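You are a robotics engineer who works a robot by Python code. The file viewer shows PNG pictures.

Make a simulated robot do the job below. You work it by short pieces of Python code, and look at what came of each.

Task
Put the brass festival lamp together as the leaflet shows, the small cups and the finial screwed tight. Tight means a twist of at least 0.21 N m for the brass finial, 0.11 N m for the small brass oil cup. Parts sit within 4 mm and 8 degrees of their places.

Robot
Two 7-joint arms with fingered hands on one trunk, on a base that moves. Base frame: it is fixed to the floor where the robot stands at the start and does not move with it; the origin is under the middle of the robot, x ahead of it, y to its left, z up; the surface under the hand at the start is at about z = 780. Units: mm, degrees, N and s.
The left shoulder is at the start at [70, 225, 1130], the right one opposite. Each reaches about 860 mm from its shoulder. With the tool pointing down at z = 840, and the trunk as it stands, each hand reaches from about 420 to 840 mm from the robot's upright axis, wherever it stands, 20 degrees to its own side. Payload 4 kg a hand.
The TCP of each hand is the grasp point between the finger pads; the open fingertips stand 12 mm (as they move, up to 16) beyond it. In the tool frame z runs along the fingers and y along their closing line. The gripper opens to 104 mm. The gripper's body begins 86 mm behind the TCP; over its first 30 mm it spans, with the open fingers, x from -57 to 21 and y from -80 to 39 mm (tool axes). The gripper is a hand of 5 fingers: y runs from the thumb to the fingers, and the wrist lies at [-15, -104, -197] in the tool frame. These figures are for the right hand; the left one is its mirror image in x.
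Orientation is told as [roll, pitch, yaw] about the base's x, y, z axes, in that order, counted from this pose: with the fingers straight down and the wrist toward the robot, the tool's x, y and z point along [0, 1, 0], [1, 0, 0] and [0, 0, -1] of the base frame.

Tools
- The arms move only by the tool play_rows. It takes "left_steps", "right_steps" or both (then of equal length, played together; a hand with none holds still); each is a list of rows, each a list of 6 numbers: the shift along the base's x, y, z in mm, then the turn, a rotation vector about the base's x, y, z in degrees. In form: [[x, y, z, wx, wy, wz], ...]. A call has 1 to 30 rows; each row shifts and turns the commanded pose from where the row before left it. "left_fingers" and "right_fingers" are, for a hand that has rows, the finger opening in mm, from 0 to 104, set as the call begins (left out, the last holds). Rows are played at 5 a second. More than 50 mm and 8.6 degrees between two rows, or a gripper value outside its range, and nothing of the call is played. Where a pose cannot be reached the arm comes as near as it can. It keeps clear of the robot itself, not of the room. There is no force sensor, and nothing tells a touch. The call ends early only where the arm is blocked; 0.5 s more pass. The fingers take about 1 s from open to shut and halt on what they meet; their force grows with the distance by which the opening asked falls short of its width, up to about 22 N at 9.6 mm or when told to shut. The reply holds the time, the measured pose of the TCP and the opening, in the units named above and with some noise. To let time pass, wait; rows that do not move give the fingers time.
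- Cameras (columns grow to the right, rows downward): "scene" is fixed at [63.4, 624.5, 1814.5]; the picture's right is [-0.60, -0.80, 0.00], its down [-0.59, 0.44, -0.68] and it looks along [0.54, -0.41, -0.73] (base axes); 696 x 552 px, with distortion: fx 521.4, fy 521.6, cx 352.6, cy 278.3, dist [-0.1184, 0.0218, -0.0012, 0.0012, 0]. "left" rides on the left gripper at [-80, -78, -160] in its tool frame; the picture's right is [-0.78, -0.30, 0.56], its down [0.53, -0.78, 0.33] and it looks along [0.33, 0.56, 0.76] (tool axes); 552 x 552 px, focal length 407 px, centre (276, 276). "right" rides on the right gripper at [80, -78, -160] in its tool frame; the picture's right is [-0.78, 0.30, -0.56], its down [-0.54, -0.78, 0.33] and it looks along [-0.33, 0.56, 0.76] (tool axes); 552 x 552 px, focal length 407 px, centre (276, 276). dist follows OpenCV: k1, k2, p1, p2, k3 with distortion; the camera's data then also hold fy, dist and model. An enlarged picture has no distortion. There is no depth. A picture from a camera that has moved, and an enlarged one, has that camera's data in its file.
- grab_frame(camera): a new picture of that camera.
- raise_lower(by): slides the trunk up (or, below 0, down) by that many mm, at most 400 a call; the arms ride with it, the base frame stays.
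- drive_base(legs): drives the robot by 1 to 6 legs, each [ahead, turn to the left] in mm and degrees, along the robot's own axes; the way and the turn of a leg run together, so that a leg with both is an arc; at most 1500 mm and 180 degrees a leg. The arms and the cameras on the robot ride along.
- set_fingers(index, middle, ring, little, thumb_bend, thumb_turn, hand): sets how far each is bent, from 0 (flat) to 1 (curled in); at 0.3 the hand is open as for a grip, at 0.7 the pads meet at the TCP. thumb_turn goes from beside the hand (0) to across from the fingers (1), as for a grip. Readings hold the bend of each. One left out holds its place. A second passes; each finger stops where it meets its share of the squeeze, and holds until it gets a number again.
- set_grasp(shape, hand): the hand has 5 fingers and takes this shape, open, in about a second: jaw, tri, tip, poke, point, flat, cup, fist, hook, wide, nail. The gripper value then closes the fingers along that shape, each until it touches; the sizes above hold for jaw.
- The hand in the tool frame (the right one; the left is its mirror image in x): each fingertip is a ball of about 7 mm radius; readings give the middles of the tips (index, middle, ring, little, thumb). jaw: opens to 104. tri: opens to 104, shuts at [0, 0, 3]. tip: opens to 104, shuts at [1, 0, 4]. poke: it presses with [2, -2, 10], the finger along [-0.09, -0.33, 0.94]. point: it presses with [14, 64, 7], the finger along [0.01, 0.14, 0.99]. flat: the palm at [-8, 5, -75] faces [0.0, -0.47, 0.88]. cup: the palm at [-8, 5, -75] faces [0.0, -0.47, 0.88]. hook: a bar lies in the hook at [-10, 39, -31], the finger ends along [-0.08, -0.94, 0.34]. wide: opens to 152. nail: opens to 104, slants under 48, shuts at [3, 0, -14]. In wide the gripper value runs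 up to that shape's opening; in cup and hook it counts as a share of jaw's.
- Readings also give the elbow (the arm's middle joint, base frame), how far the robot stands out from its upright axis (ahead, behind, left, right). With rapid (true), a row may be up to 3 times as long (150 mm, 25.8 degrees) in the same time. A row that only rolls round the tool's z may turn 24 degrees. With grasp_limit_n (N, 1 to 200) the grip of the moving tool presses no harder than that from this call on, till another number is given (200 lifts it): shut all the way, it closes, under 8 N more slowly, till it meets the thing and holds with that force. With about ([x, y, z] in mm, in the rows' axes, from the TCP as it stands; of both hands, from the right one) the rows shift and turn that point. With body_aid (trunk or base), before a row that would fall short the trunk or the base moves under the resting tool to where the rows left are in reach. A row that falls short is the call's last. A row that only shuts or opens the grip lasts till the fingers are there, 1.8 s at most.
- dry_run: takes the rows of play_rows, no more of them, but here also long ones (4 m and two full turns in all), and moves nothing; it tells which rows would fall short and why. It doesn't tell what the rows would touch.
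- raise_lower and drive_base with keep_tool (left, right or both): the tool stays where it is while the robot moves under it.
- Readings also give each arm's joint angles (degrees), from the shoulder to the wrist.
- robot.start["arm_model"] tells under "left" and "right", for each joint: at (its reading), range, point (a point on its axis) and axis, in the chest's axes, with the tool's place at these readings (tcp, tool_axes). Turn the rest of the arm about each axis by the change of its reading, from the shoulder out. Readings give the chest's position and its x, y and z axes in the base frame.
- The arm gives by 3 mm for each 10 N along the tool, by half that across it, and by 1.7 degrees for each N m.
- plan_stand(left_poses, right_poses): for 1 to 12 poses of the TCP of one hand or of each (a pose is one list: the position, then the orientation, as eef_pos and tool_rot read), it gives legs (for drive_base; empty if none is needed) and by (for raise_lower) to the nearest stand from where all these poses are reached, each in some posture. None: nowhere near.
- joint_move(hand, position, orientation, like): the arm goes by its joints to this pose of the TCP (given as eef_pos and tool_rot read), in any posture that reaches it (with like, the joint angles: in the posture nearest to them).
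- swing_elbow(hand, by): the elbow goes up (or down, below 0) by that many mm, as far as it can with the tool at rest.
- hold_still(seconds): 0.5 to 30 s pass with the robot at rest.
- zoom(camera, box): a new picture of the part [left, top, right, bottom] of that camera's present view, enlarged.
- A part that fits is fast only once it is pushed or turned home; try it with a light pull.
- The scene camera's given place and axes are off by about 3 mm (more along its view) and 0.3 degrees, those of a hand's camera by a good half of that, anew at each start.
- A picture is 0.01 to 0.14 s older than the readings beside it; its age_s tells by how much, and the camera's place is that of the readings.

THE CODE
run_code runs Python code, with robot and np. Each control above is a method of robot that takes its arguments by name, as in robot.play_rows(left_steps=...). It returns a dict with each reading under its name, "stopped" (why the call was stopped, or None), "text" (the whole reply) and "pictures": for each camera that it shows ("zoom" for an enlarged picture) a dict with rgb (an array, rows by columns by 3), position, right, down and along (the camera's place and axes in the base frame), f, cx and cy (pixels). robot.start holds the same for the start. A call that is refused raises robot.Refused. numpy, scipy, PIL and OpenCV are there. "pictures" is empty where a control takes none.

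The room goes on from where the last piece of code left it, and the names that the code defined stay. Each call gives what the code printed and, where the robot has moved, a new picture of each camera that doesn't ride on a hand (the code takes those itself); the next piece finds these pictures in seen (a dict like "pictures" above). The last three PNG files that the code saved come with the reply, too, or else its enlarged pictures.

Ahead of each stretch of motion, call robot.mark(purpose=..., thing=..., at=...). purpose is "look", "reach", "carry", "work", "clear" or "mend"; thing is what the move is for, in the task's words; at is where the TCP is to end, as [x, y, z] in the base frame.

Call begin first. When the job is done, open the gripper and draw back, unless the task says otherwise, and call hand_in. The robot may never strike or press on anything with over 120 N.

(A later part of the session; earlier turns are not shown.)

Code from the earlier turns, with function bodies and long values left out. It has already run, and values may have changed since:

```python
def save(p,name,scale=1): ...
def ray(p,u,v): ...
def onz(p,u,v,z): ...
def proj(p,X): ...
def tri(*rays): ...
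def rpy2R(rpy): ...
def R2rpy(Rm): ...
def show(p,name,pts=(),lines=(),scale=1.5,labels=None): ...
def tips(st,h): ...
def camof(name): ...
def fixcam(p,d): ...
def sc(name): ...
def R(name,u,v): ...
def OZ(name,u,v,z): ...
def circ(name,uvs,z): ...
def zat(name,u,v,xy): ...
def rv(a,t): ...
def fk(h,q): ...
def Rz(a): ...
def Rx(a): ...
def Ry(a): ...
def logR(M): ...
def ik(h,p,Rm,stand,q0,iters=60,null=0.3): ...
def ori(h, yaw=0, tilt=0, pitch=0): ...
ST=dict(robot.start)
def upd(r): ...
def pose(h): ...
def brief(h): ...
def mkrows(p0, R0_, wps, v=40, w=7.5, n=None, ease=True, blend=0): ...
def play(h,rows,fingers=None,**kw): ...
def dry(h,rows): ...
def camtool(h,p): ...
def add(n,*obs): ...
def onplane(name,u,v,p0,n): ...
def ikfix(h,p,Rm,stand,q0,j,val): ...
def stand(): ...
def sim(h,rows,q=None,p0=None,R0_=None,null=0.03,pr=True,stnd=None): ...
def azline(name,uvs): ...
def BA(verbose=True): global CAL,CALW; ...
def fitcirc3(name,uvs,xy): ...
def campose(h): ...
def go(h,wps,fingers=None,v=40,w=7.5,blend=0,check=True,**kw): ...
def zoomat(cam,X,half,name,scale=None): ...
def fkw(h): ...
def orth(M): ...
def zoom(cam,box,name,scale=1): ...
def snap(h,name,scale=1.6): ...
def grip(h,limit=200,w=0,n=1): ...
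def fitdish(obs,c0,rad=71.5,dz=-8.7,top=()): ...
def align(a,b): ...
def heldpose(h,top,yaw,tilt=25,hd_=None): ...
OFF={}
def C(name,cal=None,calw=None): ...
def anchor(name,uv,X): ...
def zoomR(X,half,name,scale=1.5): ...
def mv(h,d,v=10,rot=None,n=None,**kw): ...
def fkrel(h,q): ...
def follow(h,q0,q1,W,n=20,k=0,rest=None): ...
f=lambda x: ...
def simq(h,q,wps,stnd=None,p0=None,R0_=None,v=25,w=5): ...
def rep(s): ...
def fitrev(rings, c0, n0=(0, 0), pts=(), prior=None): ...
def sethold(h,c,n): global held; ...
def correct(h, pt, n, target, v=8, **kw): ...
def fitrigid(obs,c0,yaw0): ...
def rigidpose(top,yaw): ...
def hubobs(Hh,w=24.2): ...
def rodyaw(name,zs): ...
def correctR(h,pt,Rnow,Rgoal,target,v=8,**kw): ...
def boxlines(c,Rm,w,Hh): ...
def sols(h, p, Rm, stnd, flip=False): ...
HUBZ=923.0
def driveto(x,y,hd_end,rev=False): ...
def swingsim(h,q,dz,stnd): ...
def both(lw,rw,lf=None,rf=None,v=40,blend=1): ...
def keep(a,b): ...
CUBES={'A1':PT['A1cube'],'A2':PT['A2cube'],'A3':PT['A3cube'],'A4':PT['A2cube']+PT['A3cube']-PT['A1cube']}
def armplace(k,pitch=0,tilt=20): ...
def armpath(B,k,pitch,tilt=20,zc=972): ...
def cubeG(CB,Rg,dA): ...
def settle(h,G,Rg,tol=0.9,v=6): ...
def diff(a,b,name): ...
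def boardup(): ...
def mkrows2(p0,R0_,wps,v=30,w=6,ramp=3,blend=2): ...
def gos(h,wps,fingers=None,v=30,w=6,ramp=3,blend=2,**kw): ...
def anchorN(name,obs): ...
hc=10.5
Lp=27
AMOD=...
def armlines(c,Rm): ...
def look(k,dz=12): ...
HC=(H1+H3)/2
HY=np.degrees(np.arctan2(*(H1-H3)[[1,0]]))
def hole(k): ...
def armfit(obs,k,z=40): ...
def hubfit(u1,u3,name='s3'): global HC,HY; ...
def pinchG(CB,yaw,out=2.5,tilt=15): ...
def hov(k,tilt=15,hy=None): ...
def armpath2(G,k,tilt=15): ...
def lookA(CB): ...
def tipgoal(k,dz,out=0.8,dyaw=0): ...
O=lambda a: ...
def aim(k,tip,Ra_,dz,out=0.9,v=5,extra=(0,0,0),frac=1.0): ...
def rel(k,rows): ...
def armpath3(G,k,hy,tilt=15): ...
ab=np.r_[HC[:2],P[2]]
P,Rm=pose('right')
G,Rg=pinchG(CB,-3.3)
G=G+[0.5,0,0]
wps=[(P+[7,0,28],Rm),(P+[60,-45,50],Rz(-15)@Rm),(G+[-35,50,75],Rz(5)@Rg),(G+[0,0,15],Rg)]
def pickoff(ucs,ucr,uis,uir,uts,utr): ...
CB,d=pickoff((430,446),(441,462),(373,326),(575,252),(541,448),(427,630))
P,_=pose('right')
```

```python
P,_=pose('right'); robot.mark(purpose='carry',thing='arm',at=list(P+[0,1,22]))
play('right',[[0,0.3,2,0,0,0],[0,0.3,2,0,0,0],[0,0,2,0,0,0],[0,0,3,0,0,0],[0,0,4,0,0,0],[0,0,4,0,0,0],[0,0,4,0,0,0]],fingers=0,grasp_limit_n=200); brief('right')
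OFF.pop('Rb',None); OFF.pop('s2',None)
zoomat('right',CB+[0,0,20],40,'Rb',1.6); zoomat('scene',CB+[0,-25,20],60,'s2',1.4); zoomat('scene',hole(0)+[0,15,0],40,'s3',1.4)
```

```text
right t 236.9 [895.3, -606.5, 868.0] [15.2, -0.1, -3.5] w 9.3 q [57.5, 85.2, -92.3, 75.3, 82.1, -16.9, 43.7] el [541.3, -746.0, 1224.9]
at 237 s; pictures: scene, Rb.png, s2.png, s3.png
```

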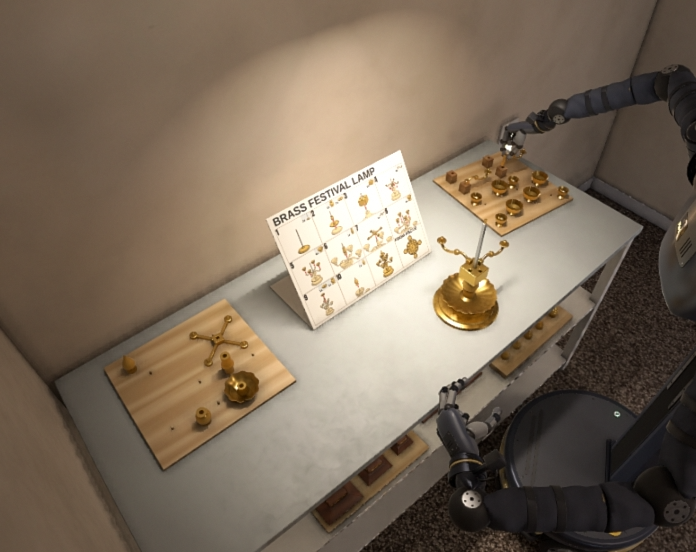

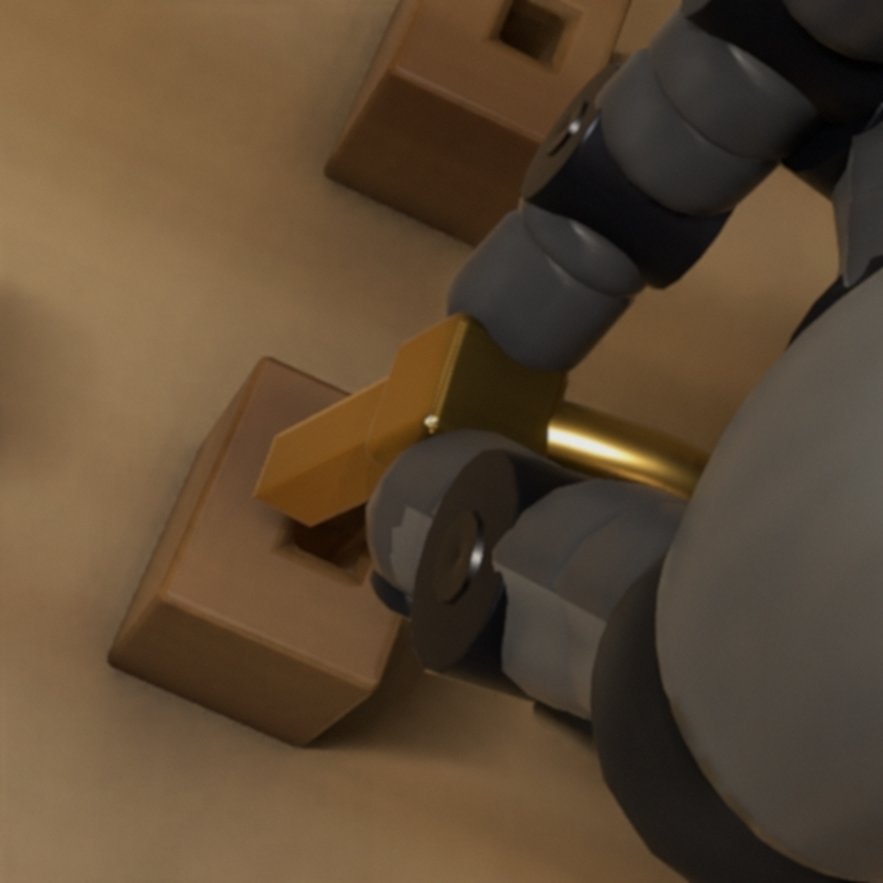

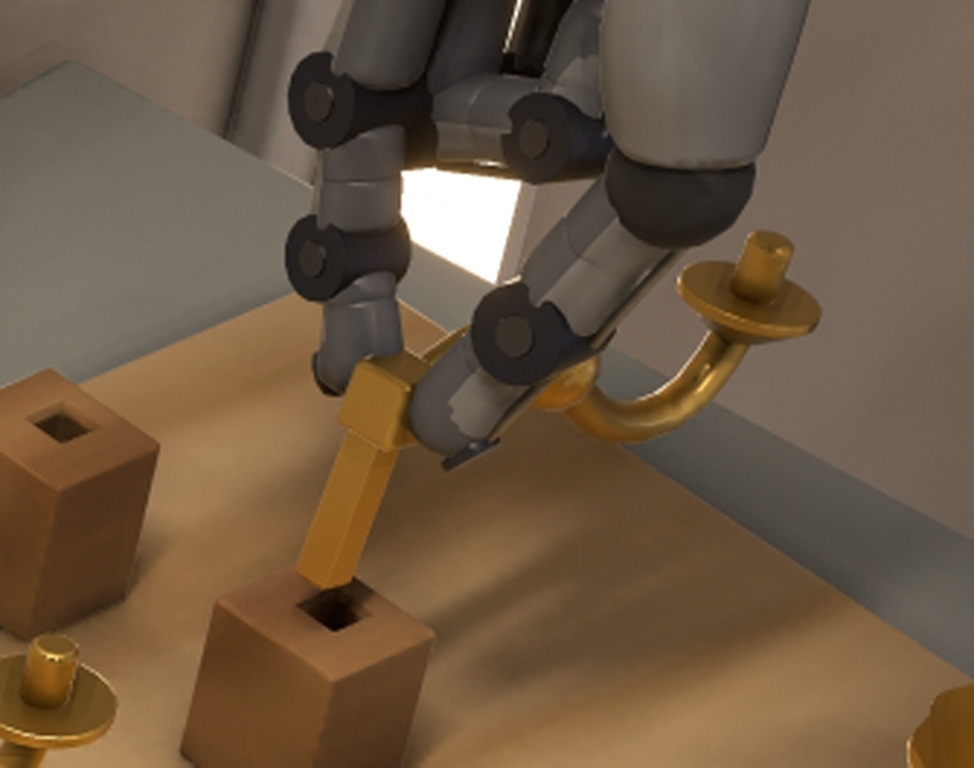

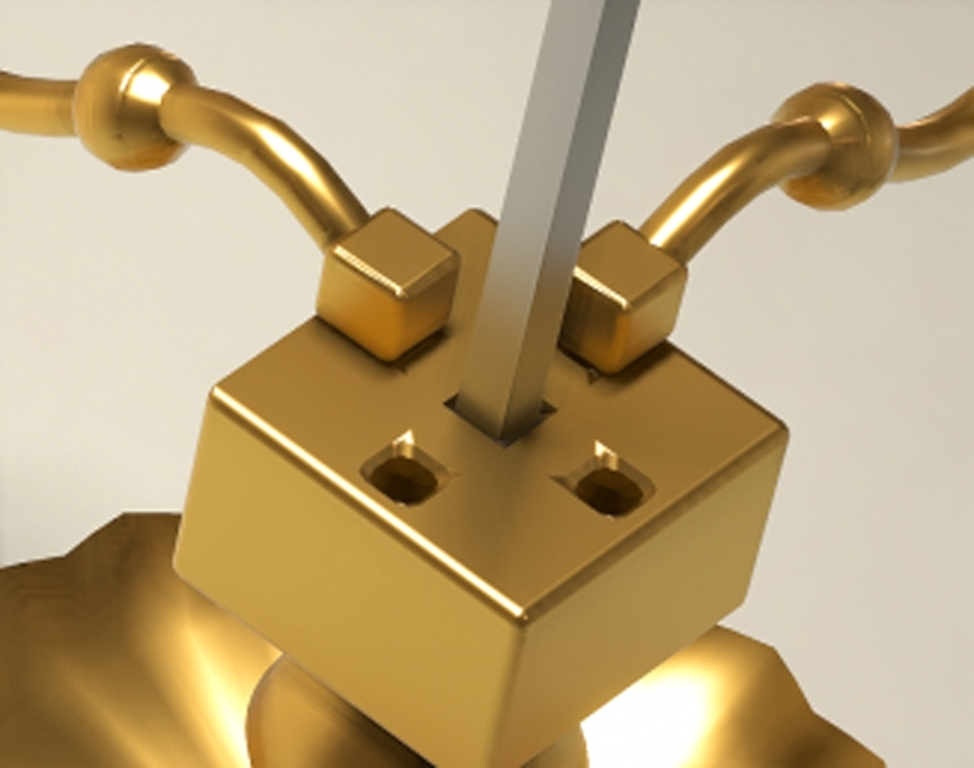

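```python
def hubfit2(u2,u3,name='s3'):
    global HC,HY
    OFF[name]=np.array([0,-0.3,0.2]); H2,H3=[OZ(name,*uv,HUBZ) for uv in[u2,u3]]; d=H2-H3
    HY=np.degrees(np.arctan2(d[1],d[0]))-45; HC=(H2+H3)/2+Rz(HY-45)@[16.85/2**.5,0,0]; print('hub',HC.round(1),round(HY,1),round(np.linalg.norm(d)/2**.5,1))
hubfit2((405,476),(609,487))
S=OZ('s2',336,608,823); anchorN('Rb',[((327,535),S)])
obs=[('s2',(298,571),'p++'),('s2',(323,589),'p-+'),('s2',(351,582),'p--'),('s2',(340,420),'b++'),('s2',(391,451),'b-+'),('s2',(358,362),'t++'),('s2',(411,390),'t-+'),('s2',(407,351),'t+-'),('s2',(770,240),'cup'),
('Rb',(275,436),'p++'),('Rb',(254,495),'p-+'),('Rb',(309,526),'p--'),('Rb',(463,313),'t++'),('Rb',(431,424),'t-+'),('Rb',(568,375),'t+-'),('Rb',(367,455),'b-+'),('Rb',(400,348),'b++')]
c,Ra_=fitrigid([(n,np.array(uv),AMOD[k]) for n,uv,k in obs],CB+[0,0,35],0)
P,Rm=pose('right'); tip=c+Ra_@[0,0,-hc-Lp]; print(tip-P, c-P)
def hovpose(k,dz=9,tilt=15):
    a=HY+90*k; return hole(k)+Rz(a)@[0,-0.8,dz]-Rz(a)@[-2.5,16.3,-35.7]-[-1,2,0.5],ori('right',a,tilt,0)
H,Rh=hovpose(2); O=lambda a:ori('right',a,15,0); print(H)
wps=[(P+[-12,15,50],Rm),([790,-360,985],O(50)),([700,-220,1003],O(105)),([652,-88,1003],O(155)),(H+[18,22,14],O(HY+174)),(H,Rh)]
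print(rep(simq('right',ST['right_joint angles'],wps)))
rows=mkrows2(P,Rm,wps,35,7.5,3,2); print(len(rows)); print(dry('right',rows)); 
rr=mkrows(P,Rm,wps,v=60,w=12,ease=False); print(len(rr),robot.dry_run(right_steps=rr)['text'][:600])
```

```text
hub [ 575.4 -115.8  923. ] 3.6 16.9
Rb off [ 1.  -0.4  0.4] spread 0.0
at [ 894.82 -604.9   868.13] rpy [13.33  0.31 -1.36] res [-0.2 -0.3  0.1 -0.5 -0.7 -0.2 -0.5 -0.8 -1.  -1.   0.3 -0.5 -0.5 -0.2 -1.1 -0.1 -0.3  0.6  0.7  1.1  0.7  0.8  0.4  0.3 -0.4  0.9 -0.8  0.9 -0.9  0.3 -0.1
  0.3  0.2  0.3]
[ -0.46  10.25 -36.36] [-0.48  1.6   0.13]
[571.79 -84.14 967.2 ]
q [  78.    2.  -86.   45.  112. -107.  -98.] margins [89. 21. 55. 29. 46.  7. 73.] err 0 minJ6 17 el_end [ 585. -309. 1188.] ymax -288 zmin 1188
30
every row is in reach
17 every row is in reach
right fingertips at the last pose, as now bent (base frame): [[562.0, -86.0, 965.0], [573.0, -61.0, 1023.0], [574.0, -43.0, 1024.0], [575.0, -30.0, 1027.0], [583.0, -84.0, 966.0]]
at 237 s; pictures: scene
```

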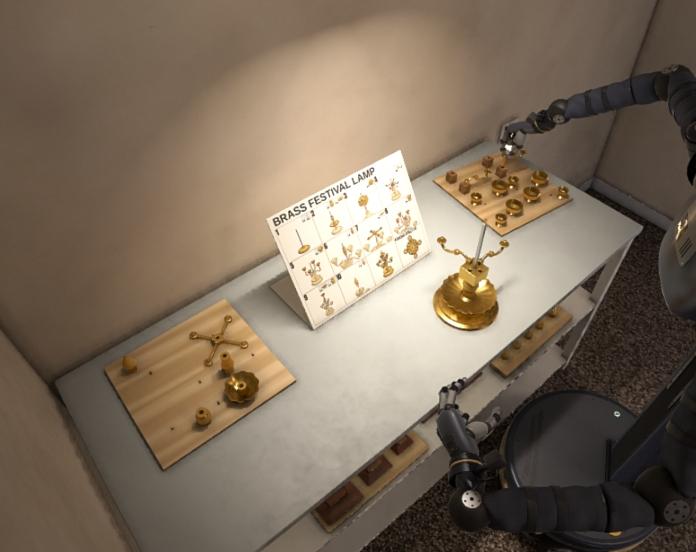

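```python
def hovpose(k,dz=9,tilt=15,ty=13.5):
    a=HY+90*k; return hole(k)+Rz(a)@[0,-0.8,dz]-Rz(a)@[-1.5,ty,-35.7]-[-1,1.5,0.5],ori('right',a,tilt,0)
H,Rh=hovpose(2); wps[-2]=(H+[18,22,14],O(HY+174)); wps[-1]=(H,Rh)
robot.mark(purpose='carry',thing='arm',at=list(H))
gos('right',wps,v=35,w=7.5)
look(2)
```

```text
right t 243.4 [572.3, -87.5, 966.7] [14.9, 0.3, -176.4] w 9.3 q [78.2, 2.8, -86.0, 46.4, 112.0, -106.2, -97.3] el [585.5, -313.4, 1188.2]
at 243 s; pictures: scene, Lb.png, s3.png, Rb.png
```

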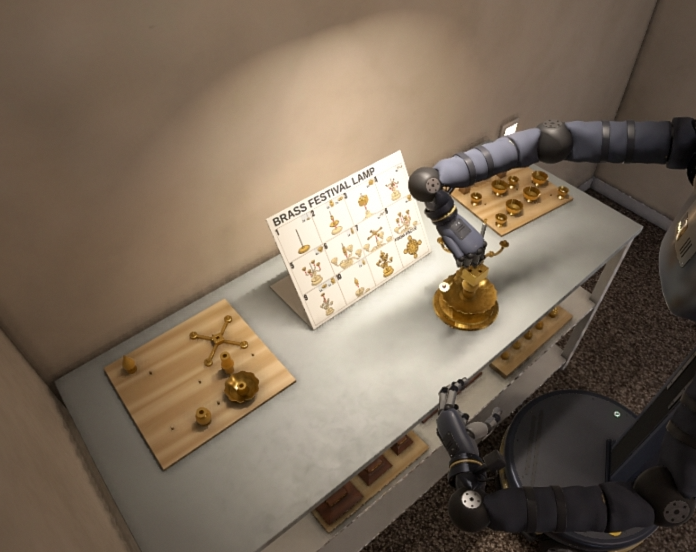

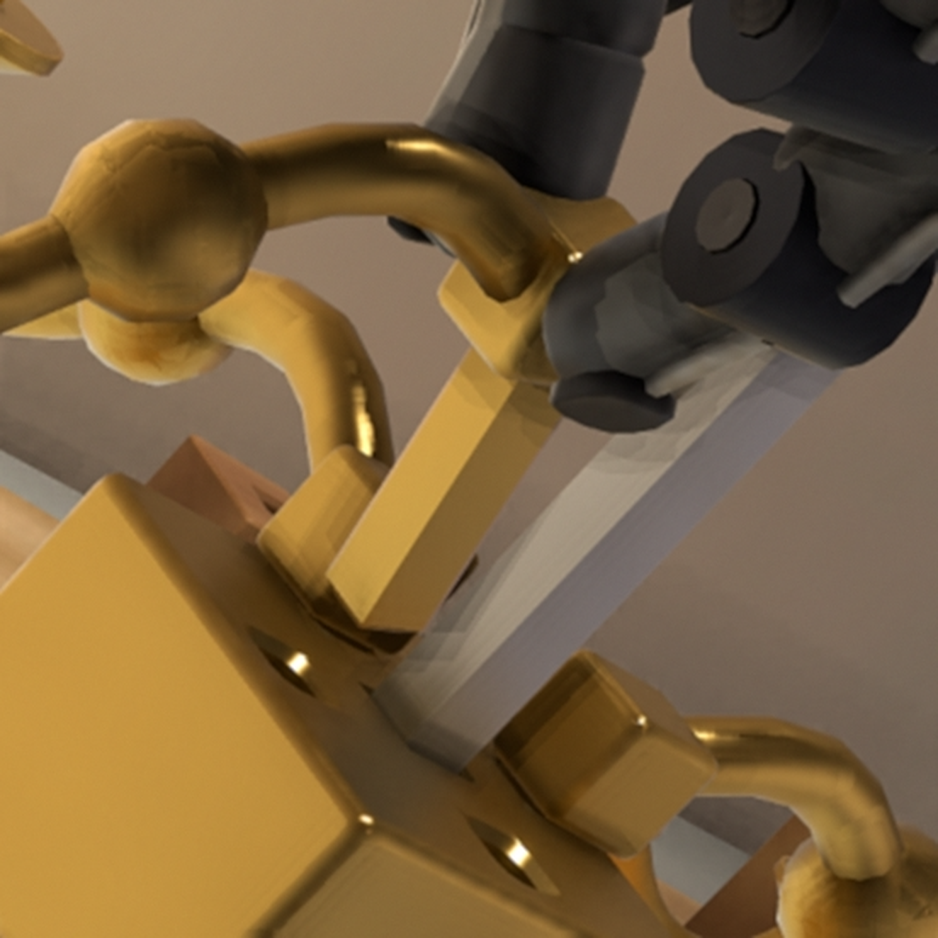

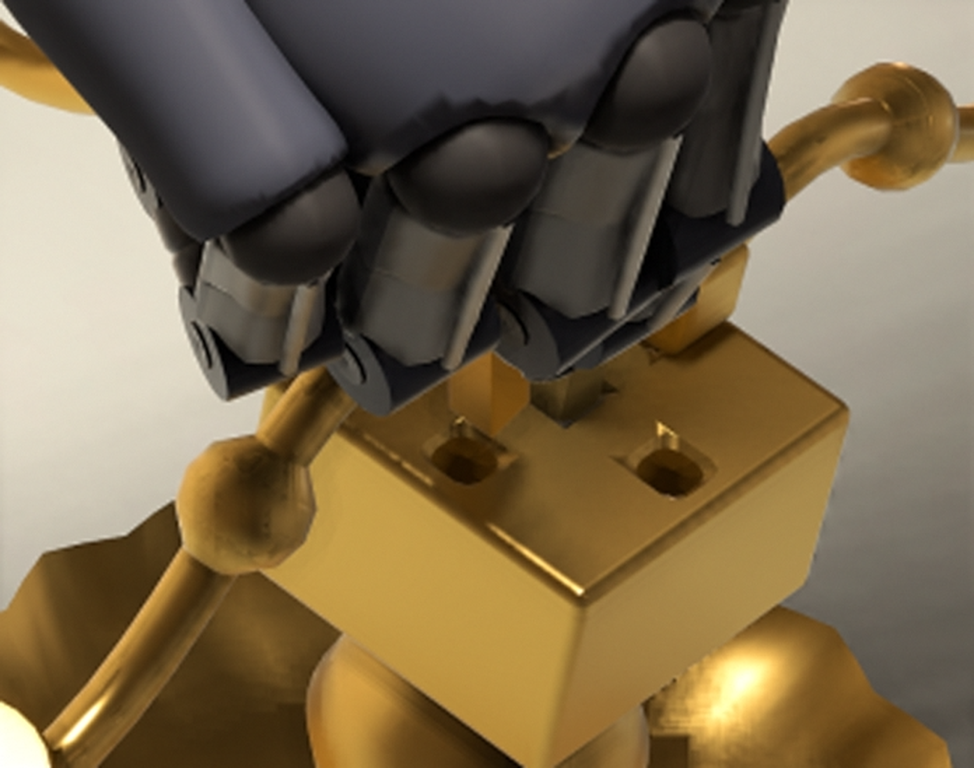

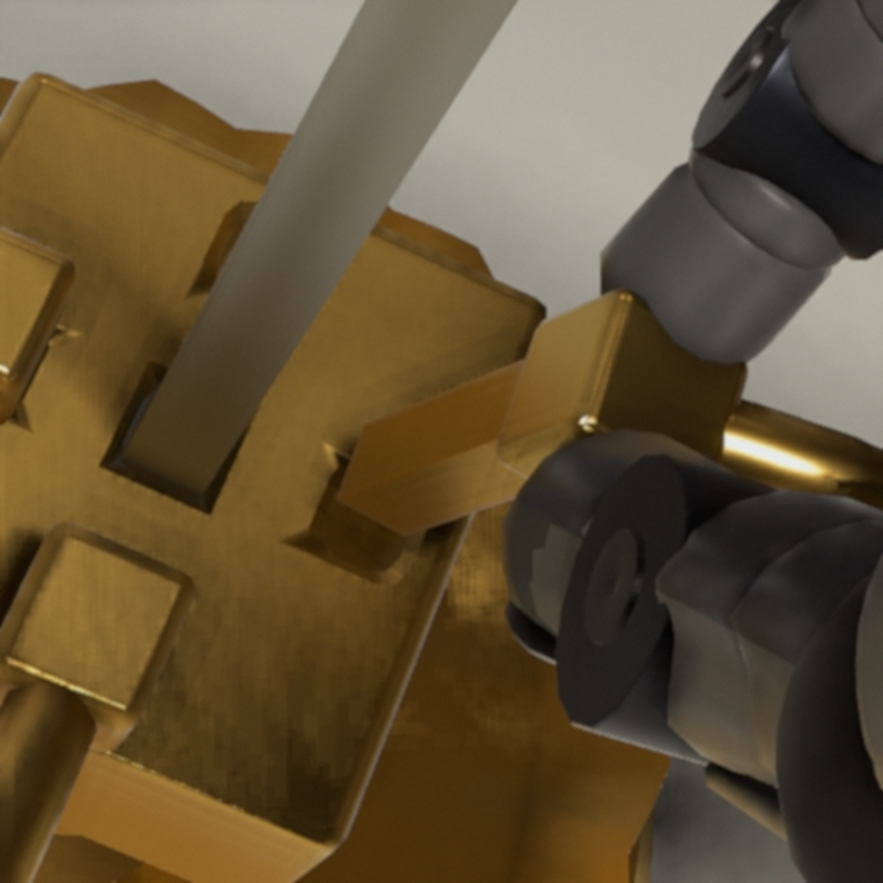

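```python
hubfit2((466,457),(671,467))
anchorN('Lb',[((281,660),hole(2)),((513,857),hole(3))])
Rk=Rz(HY+180)
anchorN('Rb',[((325,443),hole(2)+Rk@[4.25,5.0,0]),((283,541),hole(2)+Rk@[-4.25,5.0,0])])
obs=[('s3',(492,434),'p+-'),('s3',(449,411),'p--'),('s3',(529,402),'p++'),
('Lb',(360,624),'p+-'),('Lb',(326,577),'p--'),('Lb',(420,631),'p++'),('Lb',(504,377),'b+-'),('Lb',(438,291),'b--'),('Lb',(575,258),'t+-'),
('Rb',(366,426),'p++'),('Rb',(338,497),'p-+'),('Rb',(404,535),'p--'),('Rb',(623,289),'t++'),('Rb',(586,424),'t-+'),('Rb',(745,365),'t+-'),('Rb',(497,453),'b-+')]
c,Ra_,tip=armfit(obs,2)
for n,o in [('p++',[('s3',529,402),('Lb',420,631),('Rb',366,426)]),('p--',[('s3',449,411),('Lb',326,577),('Rb',404,535)]),('p+-',[('s3',492,434),('Lb',360,624)])]:
    X,r=tri(*[R(*x) for x in o]); print(n,(Rk.T@(X-hole(2))).round(1),r)
```

```text
hub [ 575.4 -115.8  923. ] 4.0 17.0
Lb off [1.1 0.8 1. ] spread 0.4
Rb off [-2.1  1.6  0.8] spread 0.2
at [570.98 -87.19 966.57] rpy [  20.21    1.14 -172.17] res [ 0.2  0.7  0.4  0.3 -0.4  0.2 -0.3 -0.3 -0.4 -0.2 -0.5 -0.8  0.2 -0.8  0.  -0.4 -0.6  0.3 -0.6 -0.2 -0.2 -0.3 -0.7 -0.9  0.2  0.   0.   0.1 -0.6 -0.7  0.3
 -0.2]
top rel [  2.4 -12.1  43.6] tip rel [0.9 0.8 8.4] rpy rel [20.2  1.1  3.8]
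p++ [4.1 3.8 9.4] [0.41, 0.58, 0.66]
p-- [-2.1 -2.5  7.6] [0.22, 0.78, 0.7]
p+- [ 3.2 -0.6  6.9] [0.22, 0.22]
at 243 s; pictures: none, as the robot has not moved
```

```python
robot.mark(purpose='work',thing='arm into hub',at=list(hole(2)+[-1,14,33]))
aim(2,tip,Ra_,2.5,out=0.8)
look(2)
```

```text
right t 244.3 [575.5, -85.1, 961.7] [14.9, 0.0, 179.8] w 9.3 q [77.5, 3.2, -85.3, 45.3, 112.2, -104.8, -95.4] el [589.1, -315.8, 1182.8]
at 244 s; pictures: scene, Lb.png, s3.png, Rb.png
```

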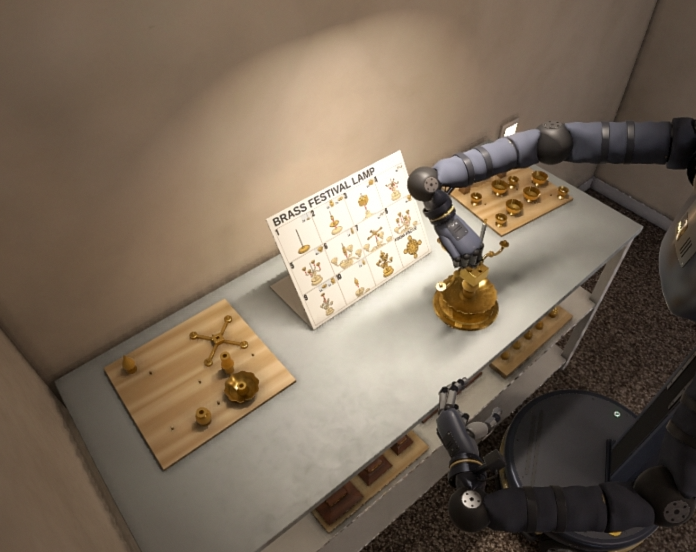

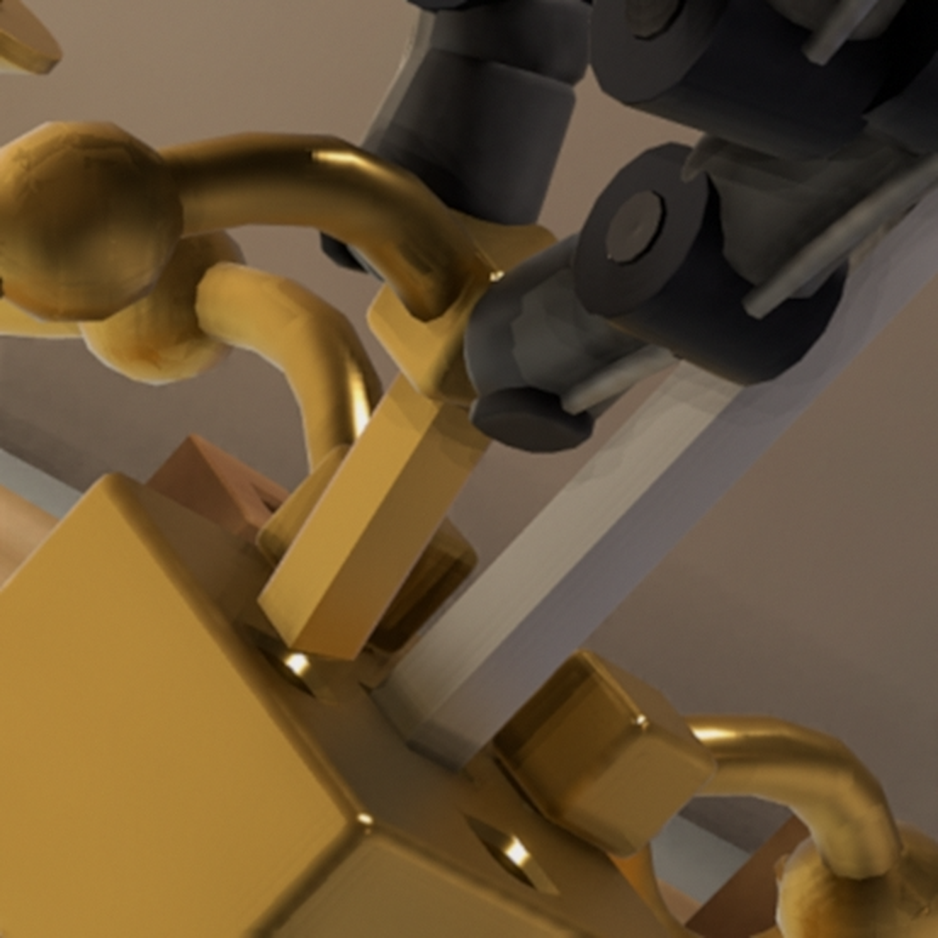

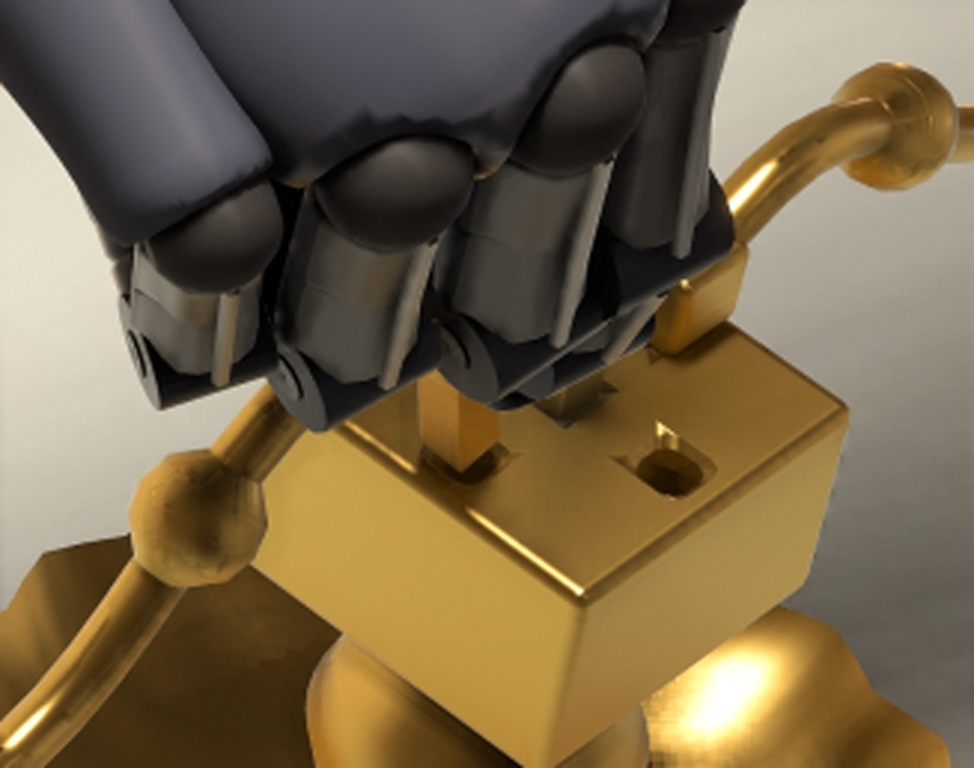

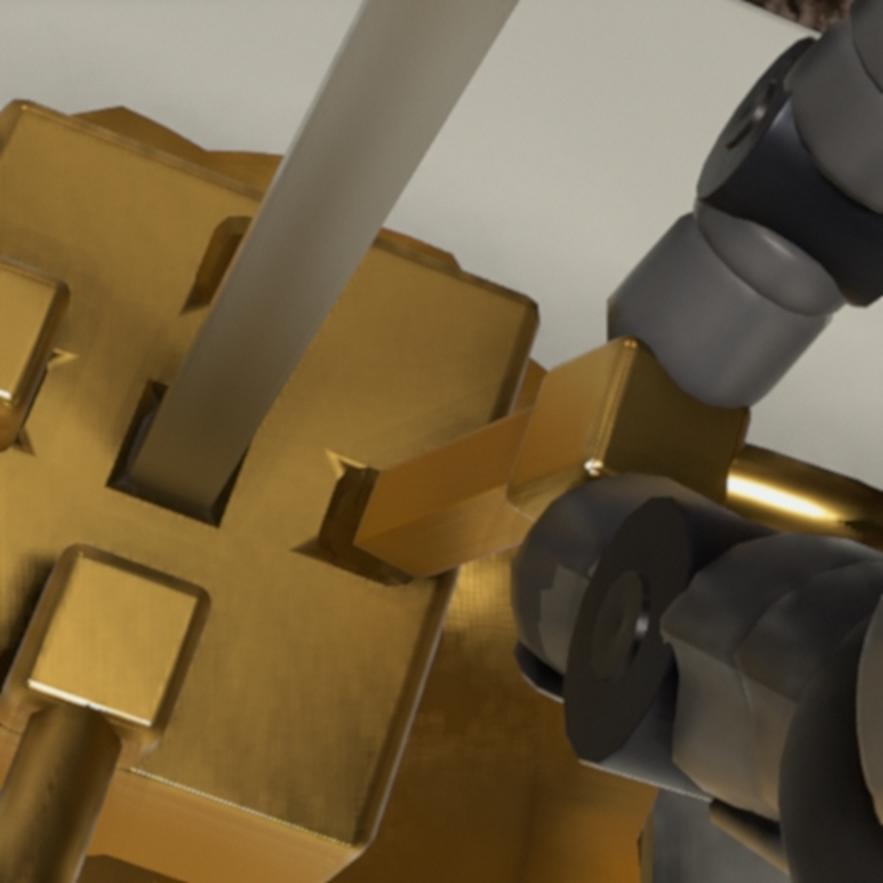

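```python
OFF['s3']=np.array([0,-0.3,0.2])
anchorN('Lb',[((281,660),hole(2)),((513,857),hole(3))])
anchorN('Rb',[((326,450),hole(2)+Rk@[4.25,5.0,0]),((290,550),hole(2)+Rk@[-4.25,5.0,0])])
obs=[('s3',(461,471),'p+-'),('s3',(420,444),'p--'),('s3',(498,440),'p++'),
('Lb',(294,649),'p+-'),('Lb',(258,600),'p--'),('Lb',(353,659),'p++'),('Lb',(428,398),'b+-'),('Lb',(367,314),'b--'),('Lb',(497,276),'t+-'),
('Rb',(381,472),'p++'),('Rb',(353,541),'p-+'),('Rb',(418,578),'p--'),('Rb',(629,337),'t++'),('Rb',(594,467),'t-+'),('Rb',(749,409),'t+-'),('Rb',(507,497),'b-+')]
c,Ra_,tip=armfit(obs,2)
for n,o in [('p++',[('s3',498,440),('Lb',353,659),('Rb',381,472)]),('p--',[('s3',420,444),('Lb',258,600),('Rb',418,578)]),('p+-',[('s3',461,471),('Lb',294,649)])]:
    X,r=tri(*[R(*x) for x in o]); print(n,(Rk.T@(X-hole(2))).round(1),r)
```

```text
Lb off [1.6 1.3 0.9] spread 0.4
Rb off [-3.2  1.6  1.2] spread 0.2
at [572.89 -84.77 961.67] rpy [  19.63    0.87 -175.59] res [ 0.2  0.4  0.4  0.3 -0.1 -0.  -0.6 -0.3 -0.4  0.  -0.6 -0.8  0.1 -0.9  0.  -0.4 -0.6  0.3 -0.6 -0.2 -0.1 -0.3 -0.6 -0.9  0.1 -0.1 -0.1  0.2 -0.7 -0.7  0.4
 -0.2]
top rel [  0.3 -14.3  38.7] tip rel [-0.3 -1.7  3.4] rpy rel [19.6  0.9  0.4]
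p++ [3.1 1.  4.3] [0.28, 0.71, 0.6]
p-- [-3.6 -4.9  2.6] [0.09, 0.64, 0.6]
p+- [ 2.4 -3.8  2.2] [0.41, 0.41]
at 244 s; pictures: none, as the robot has not moved
```

```python
play('right',rel(2,[[0.3,1.3,-1.2,0,0,0],[0,0,-2.7,0,0,0],[0,0,-2.7,0,0,0]])); brief('right')
look(2)
```

```text
right t 245.2 [574.3, -85.0, 955.1] [14.9, 0.0, 179.9] w 9.3 q [77.0, 3.2, -85.4, 45.2, 111.8, -104.5, -95.9] el [588.4, -316.0, 1182.4]
at 245 s; pictures: scene, Lb.png, s3.png, Rb.png
```

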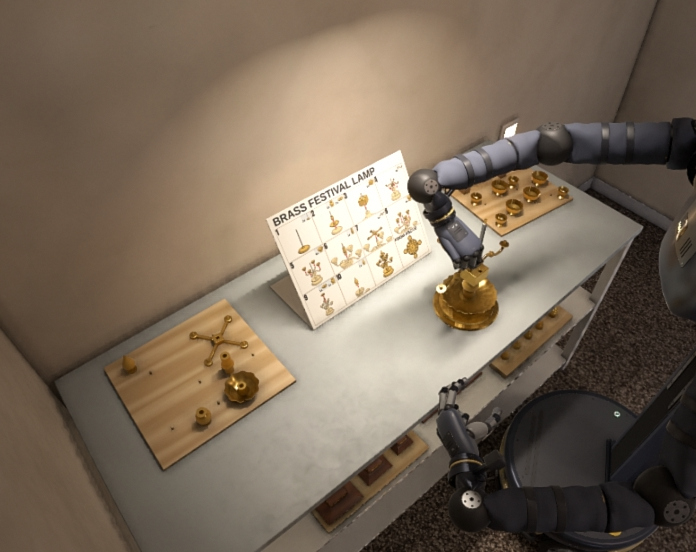

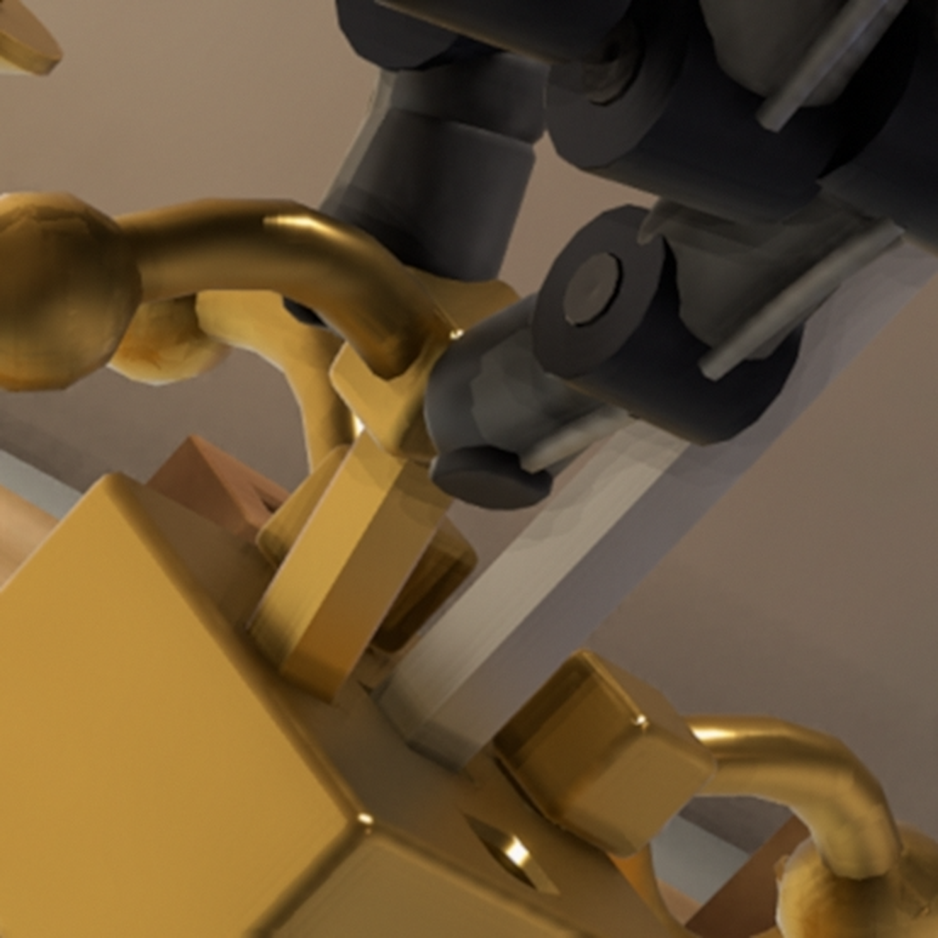

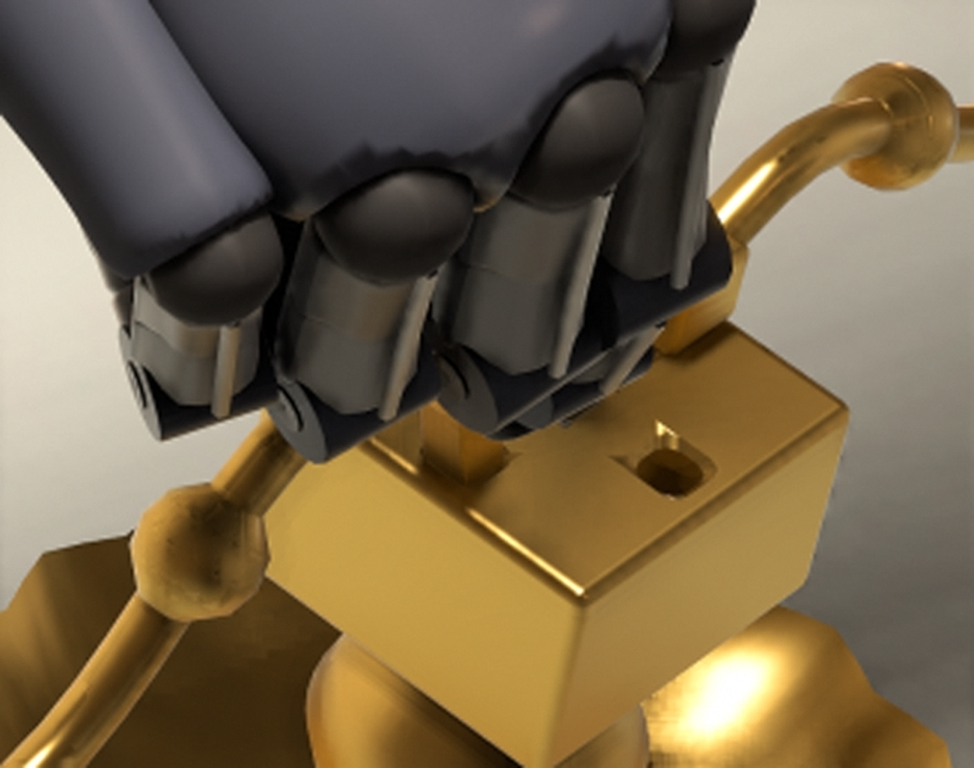

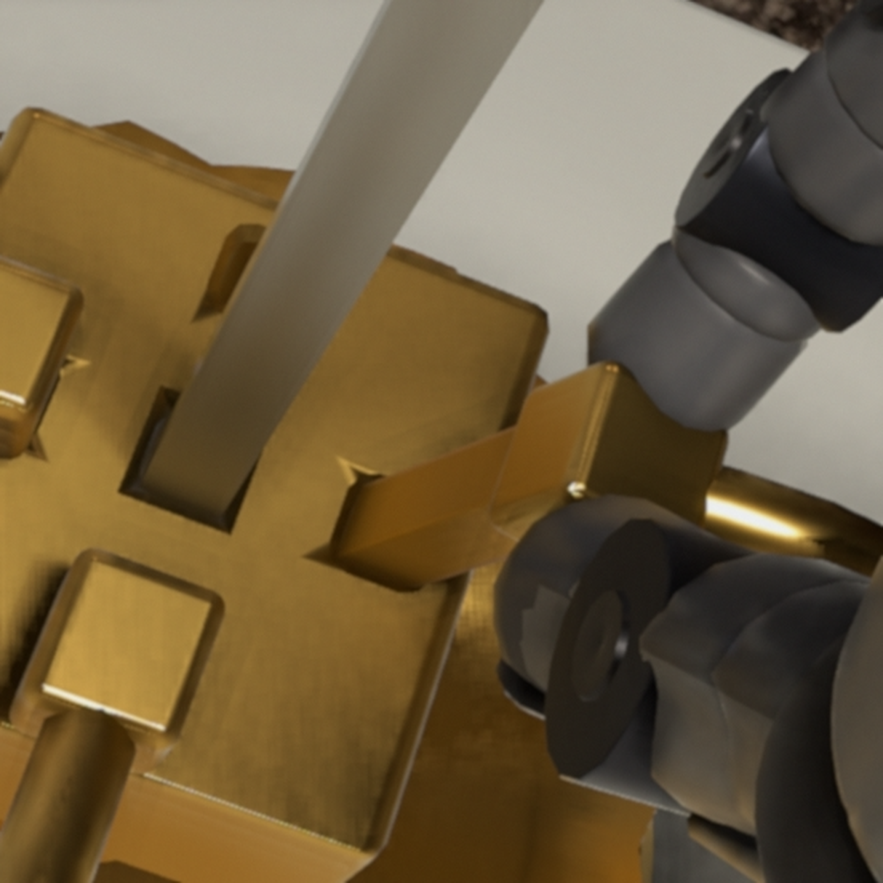

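```python
robot.mark(purpose='work',thing='arm into hub',at=list(hole(2)+[0,0,30]))
play('right',rel(2,[[0,1.2,-0.4,0,0,0]]+[[-0.05,2.6,-0.25,0,0,0]]*5)); brief('right')
look(2)
```

```text
right t 246.6 [575.9, -99.0, 953.3] [14.7, 0.0, 179.9] w 9.2 q [76.3, 6.6, -85.0, 50.4, 111.7, -103.7, -94.2] el [597.9, -333.0, 1180.9]
at 247 s; pictures: scene, Lb.png, s3.png, Rb.png
```

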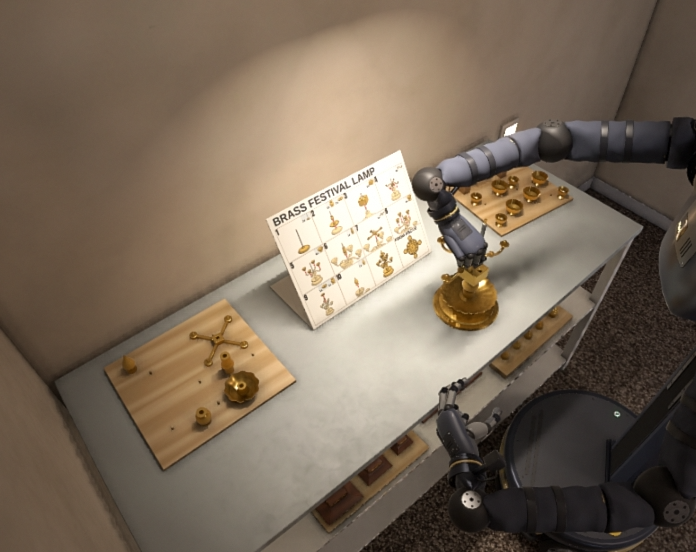

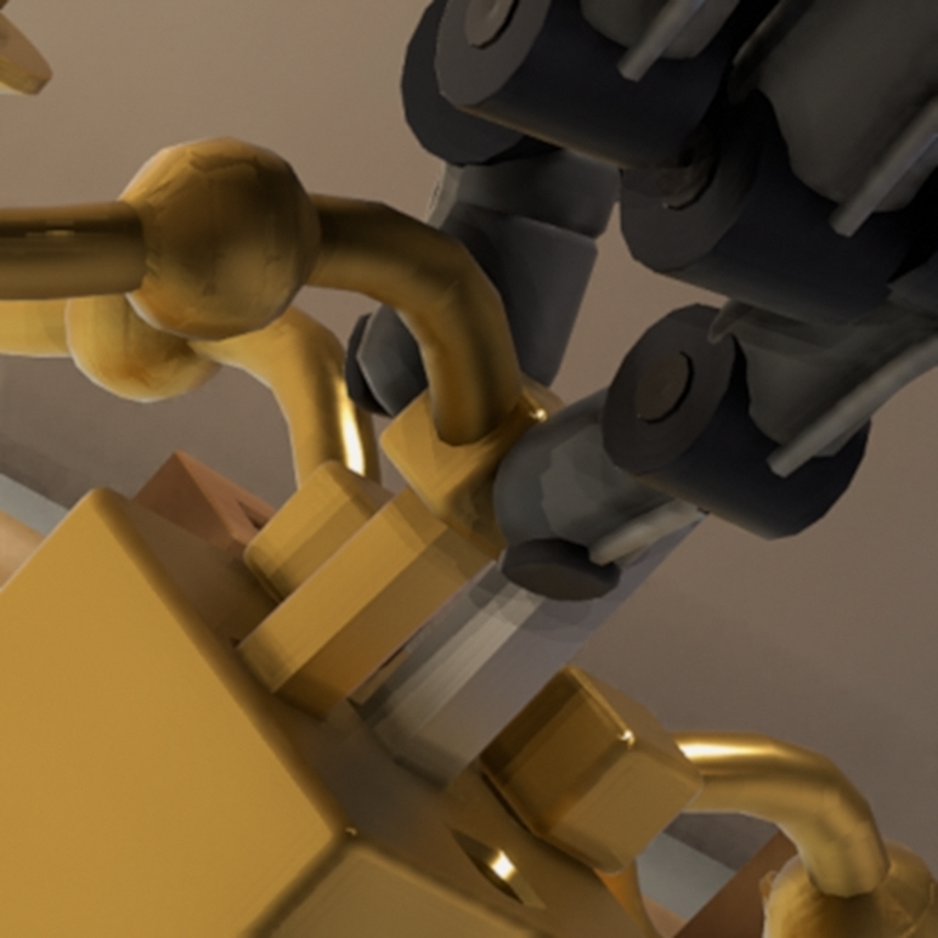

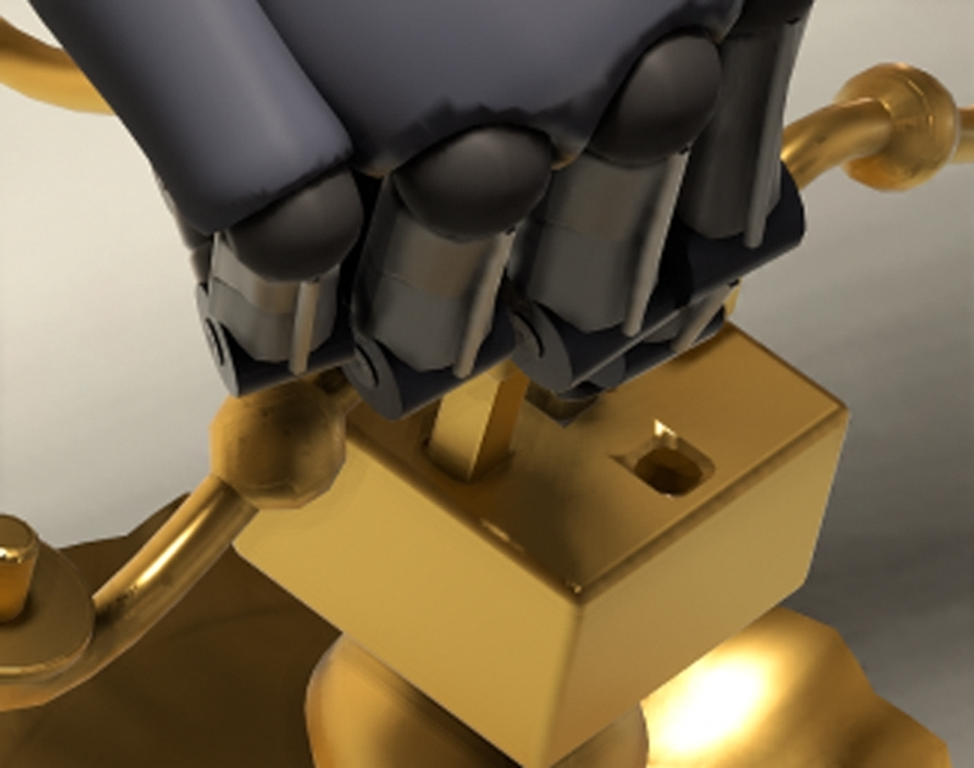

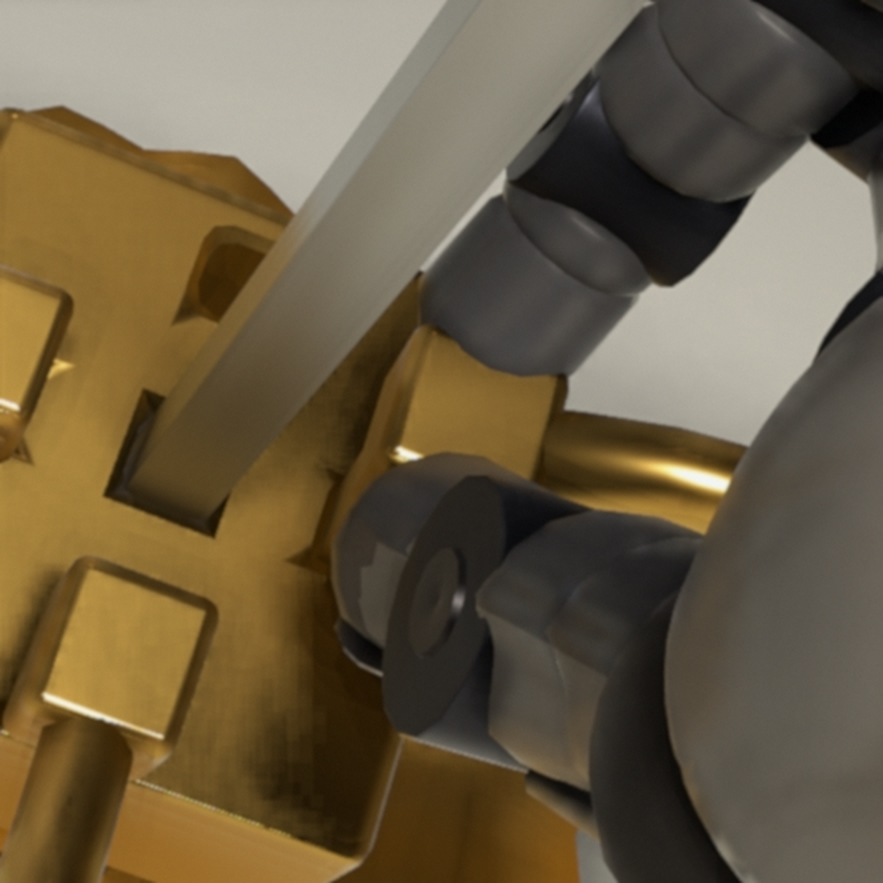

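```python
anchorN('Lb',[((498,868),hole(3))])
anchorN('Rb',[((320,467),hole(2)+Rk@[4.25,5.0,0]),((285,560),hole(2)+Rk@[-4.25,5.0,0])])
obs=[('Lb',(443,519),'b+-'),('Lb',(381,436),'b--'),('Lb',(537,414),'t+-'),
('Rb',(428,323),'t++'),('Rb',(394,453),'t-+'),('Rb',(567,377),'t+-')]
c,Ra_,tip=armfit(obs,2)
X,r=tri(R('Lb',537,414),R('Rb',567,377)); print((Rk.T@(X-hole(2))).round(1),r)
L=[np.array([hole(2)+Rk@[sx*3,sy*3,z] for z in(0,20)]) for sx,sy in[(1,1),(1,-1),(-1,-1)]]
show(C('Lb'),'o1',lines=L,scale=1.7); show(C('s3'),'o3',lines=L,scale=1.4)
```

```text
Lb off [1.2 0.9 0.8] spread 0.0
Rb off [-3.3  1.3  1.4] spread 0.3
at [573.38 -98.88 953.73] rpy [  -0.98   -0.43 -176.23] res [ 0.1 -0.5  0.1  0.1 -0.2  0.3  0.3  0.1 -0.1  0.1 -0.3 -0.3]
top rel [ 0.8 -0.2 30.7] tip rel [ 1.1 -0.9 -6.8] rpy rel [-1.  -0.4 -0.2]
[ 6.  -5.7 31. ] [0.18, 0.18]
at 247 s; pictures: o1.png, o3.png
```

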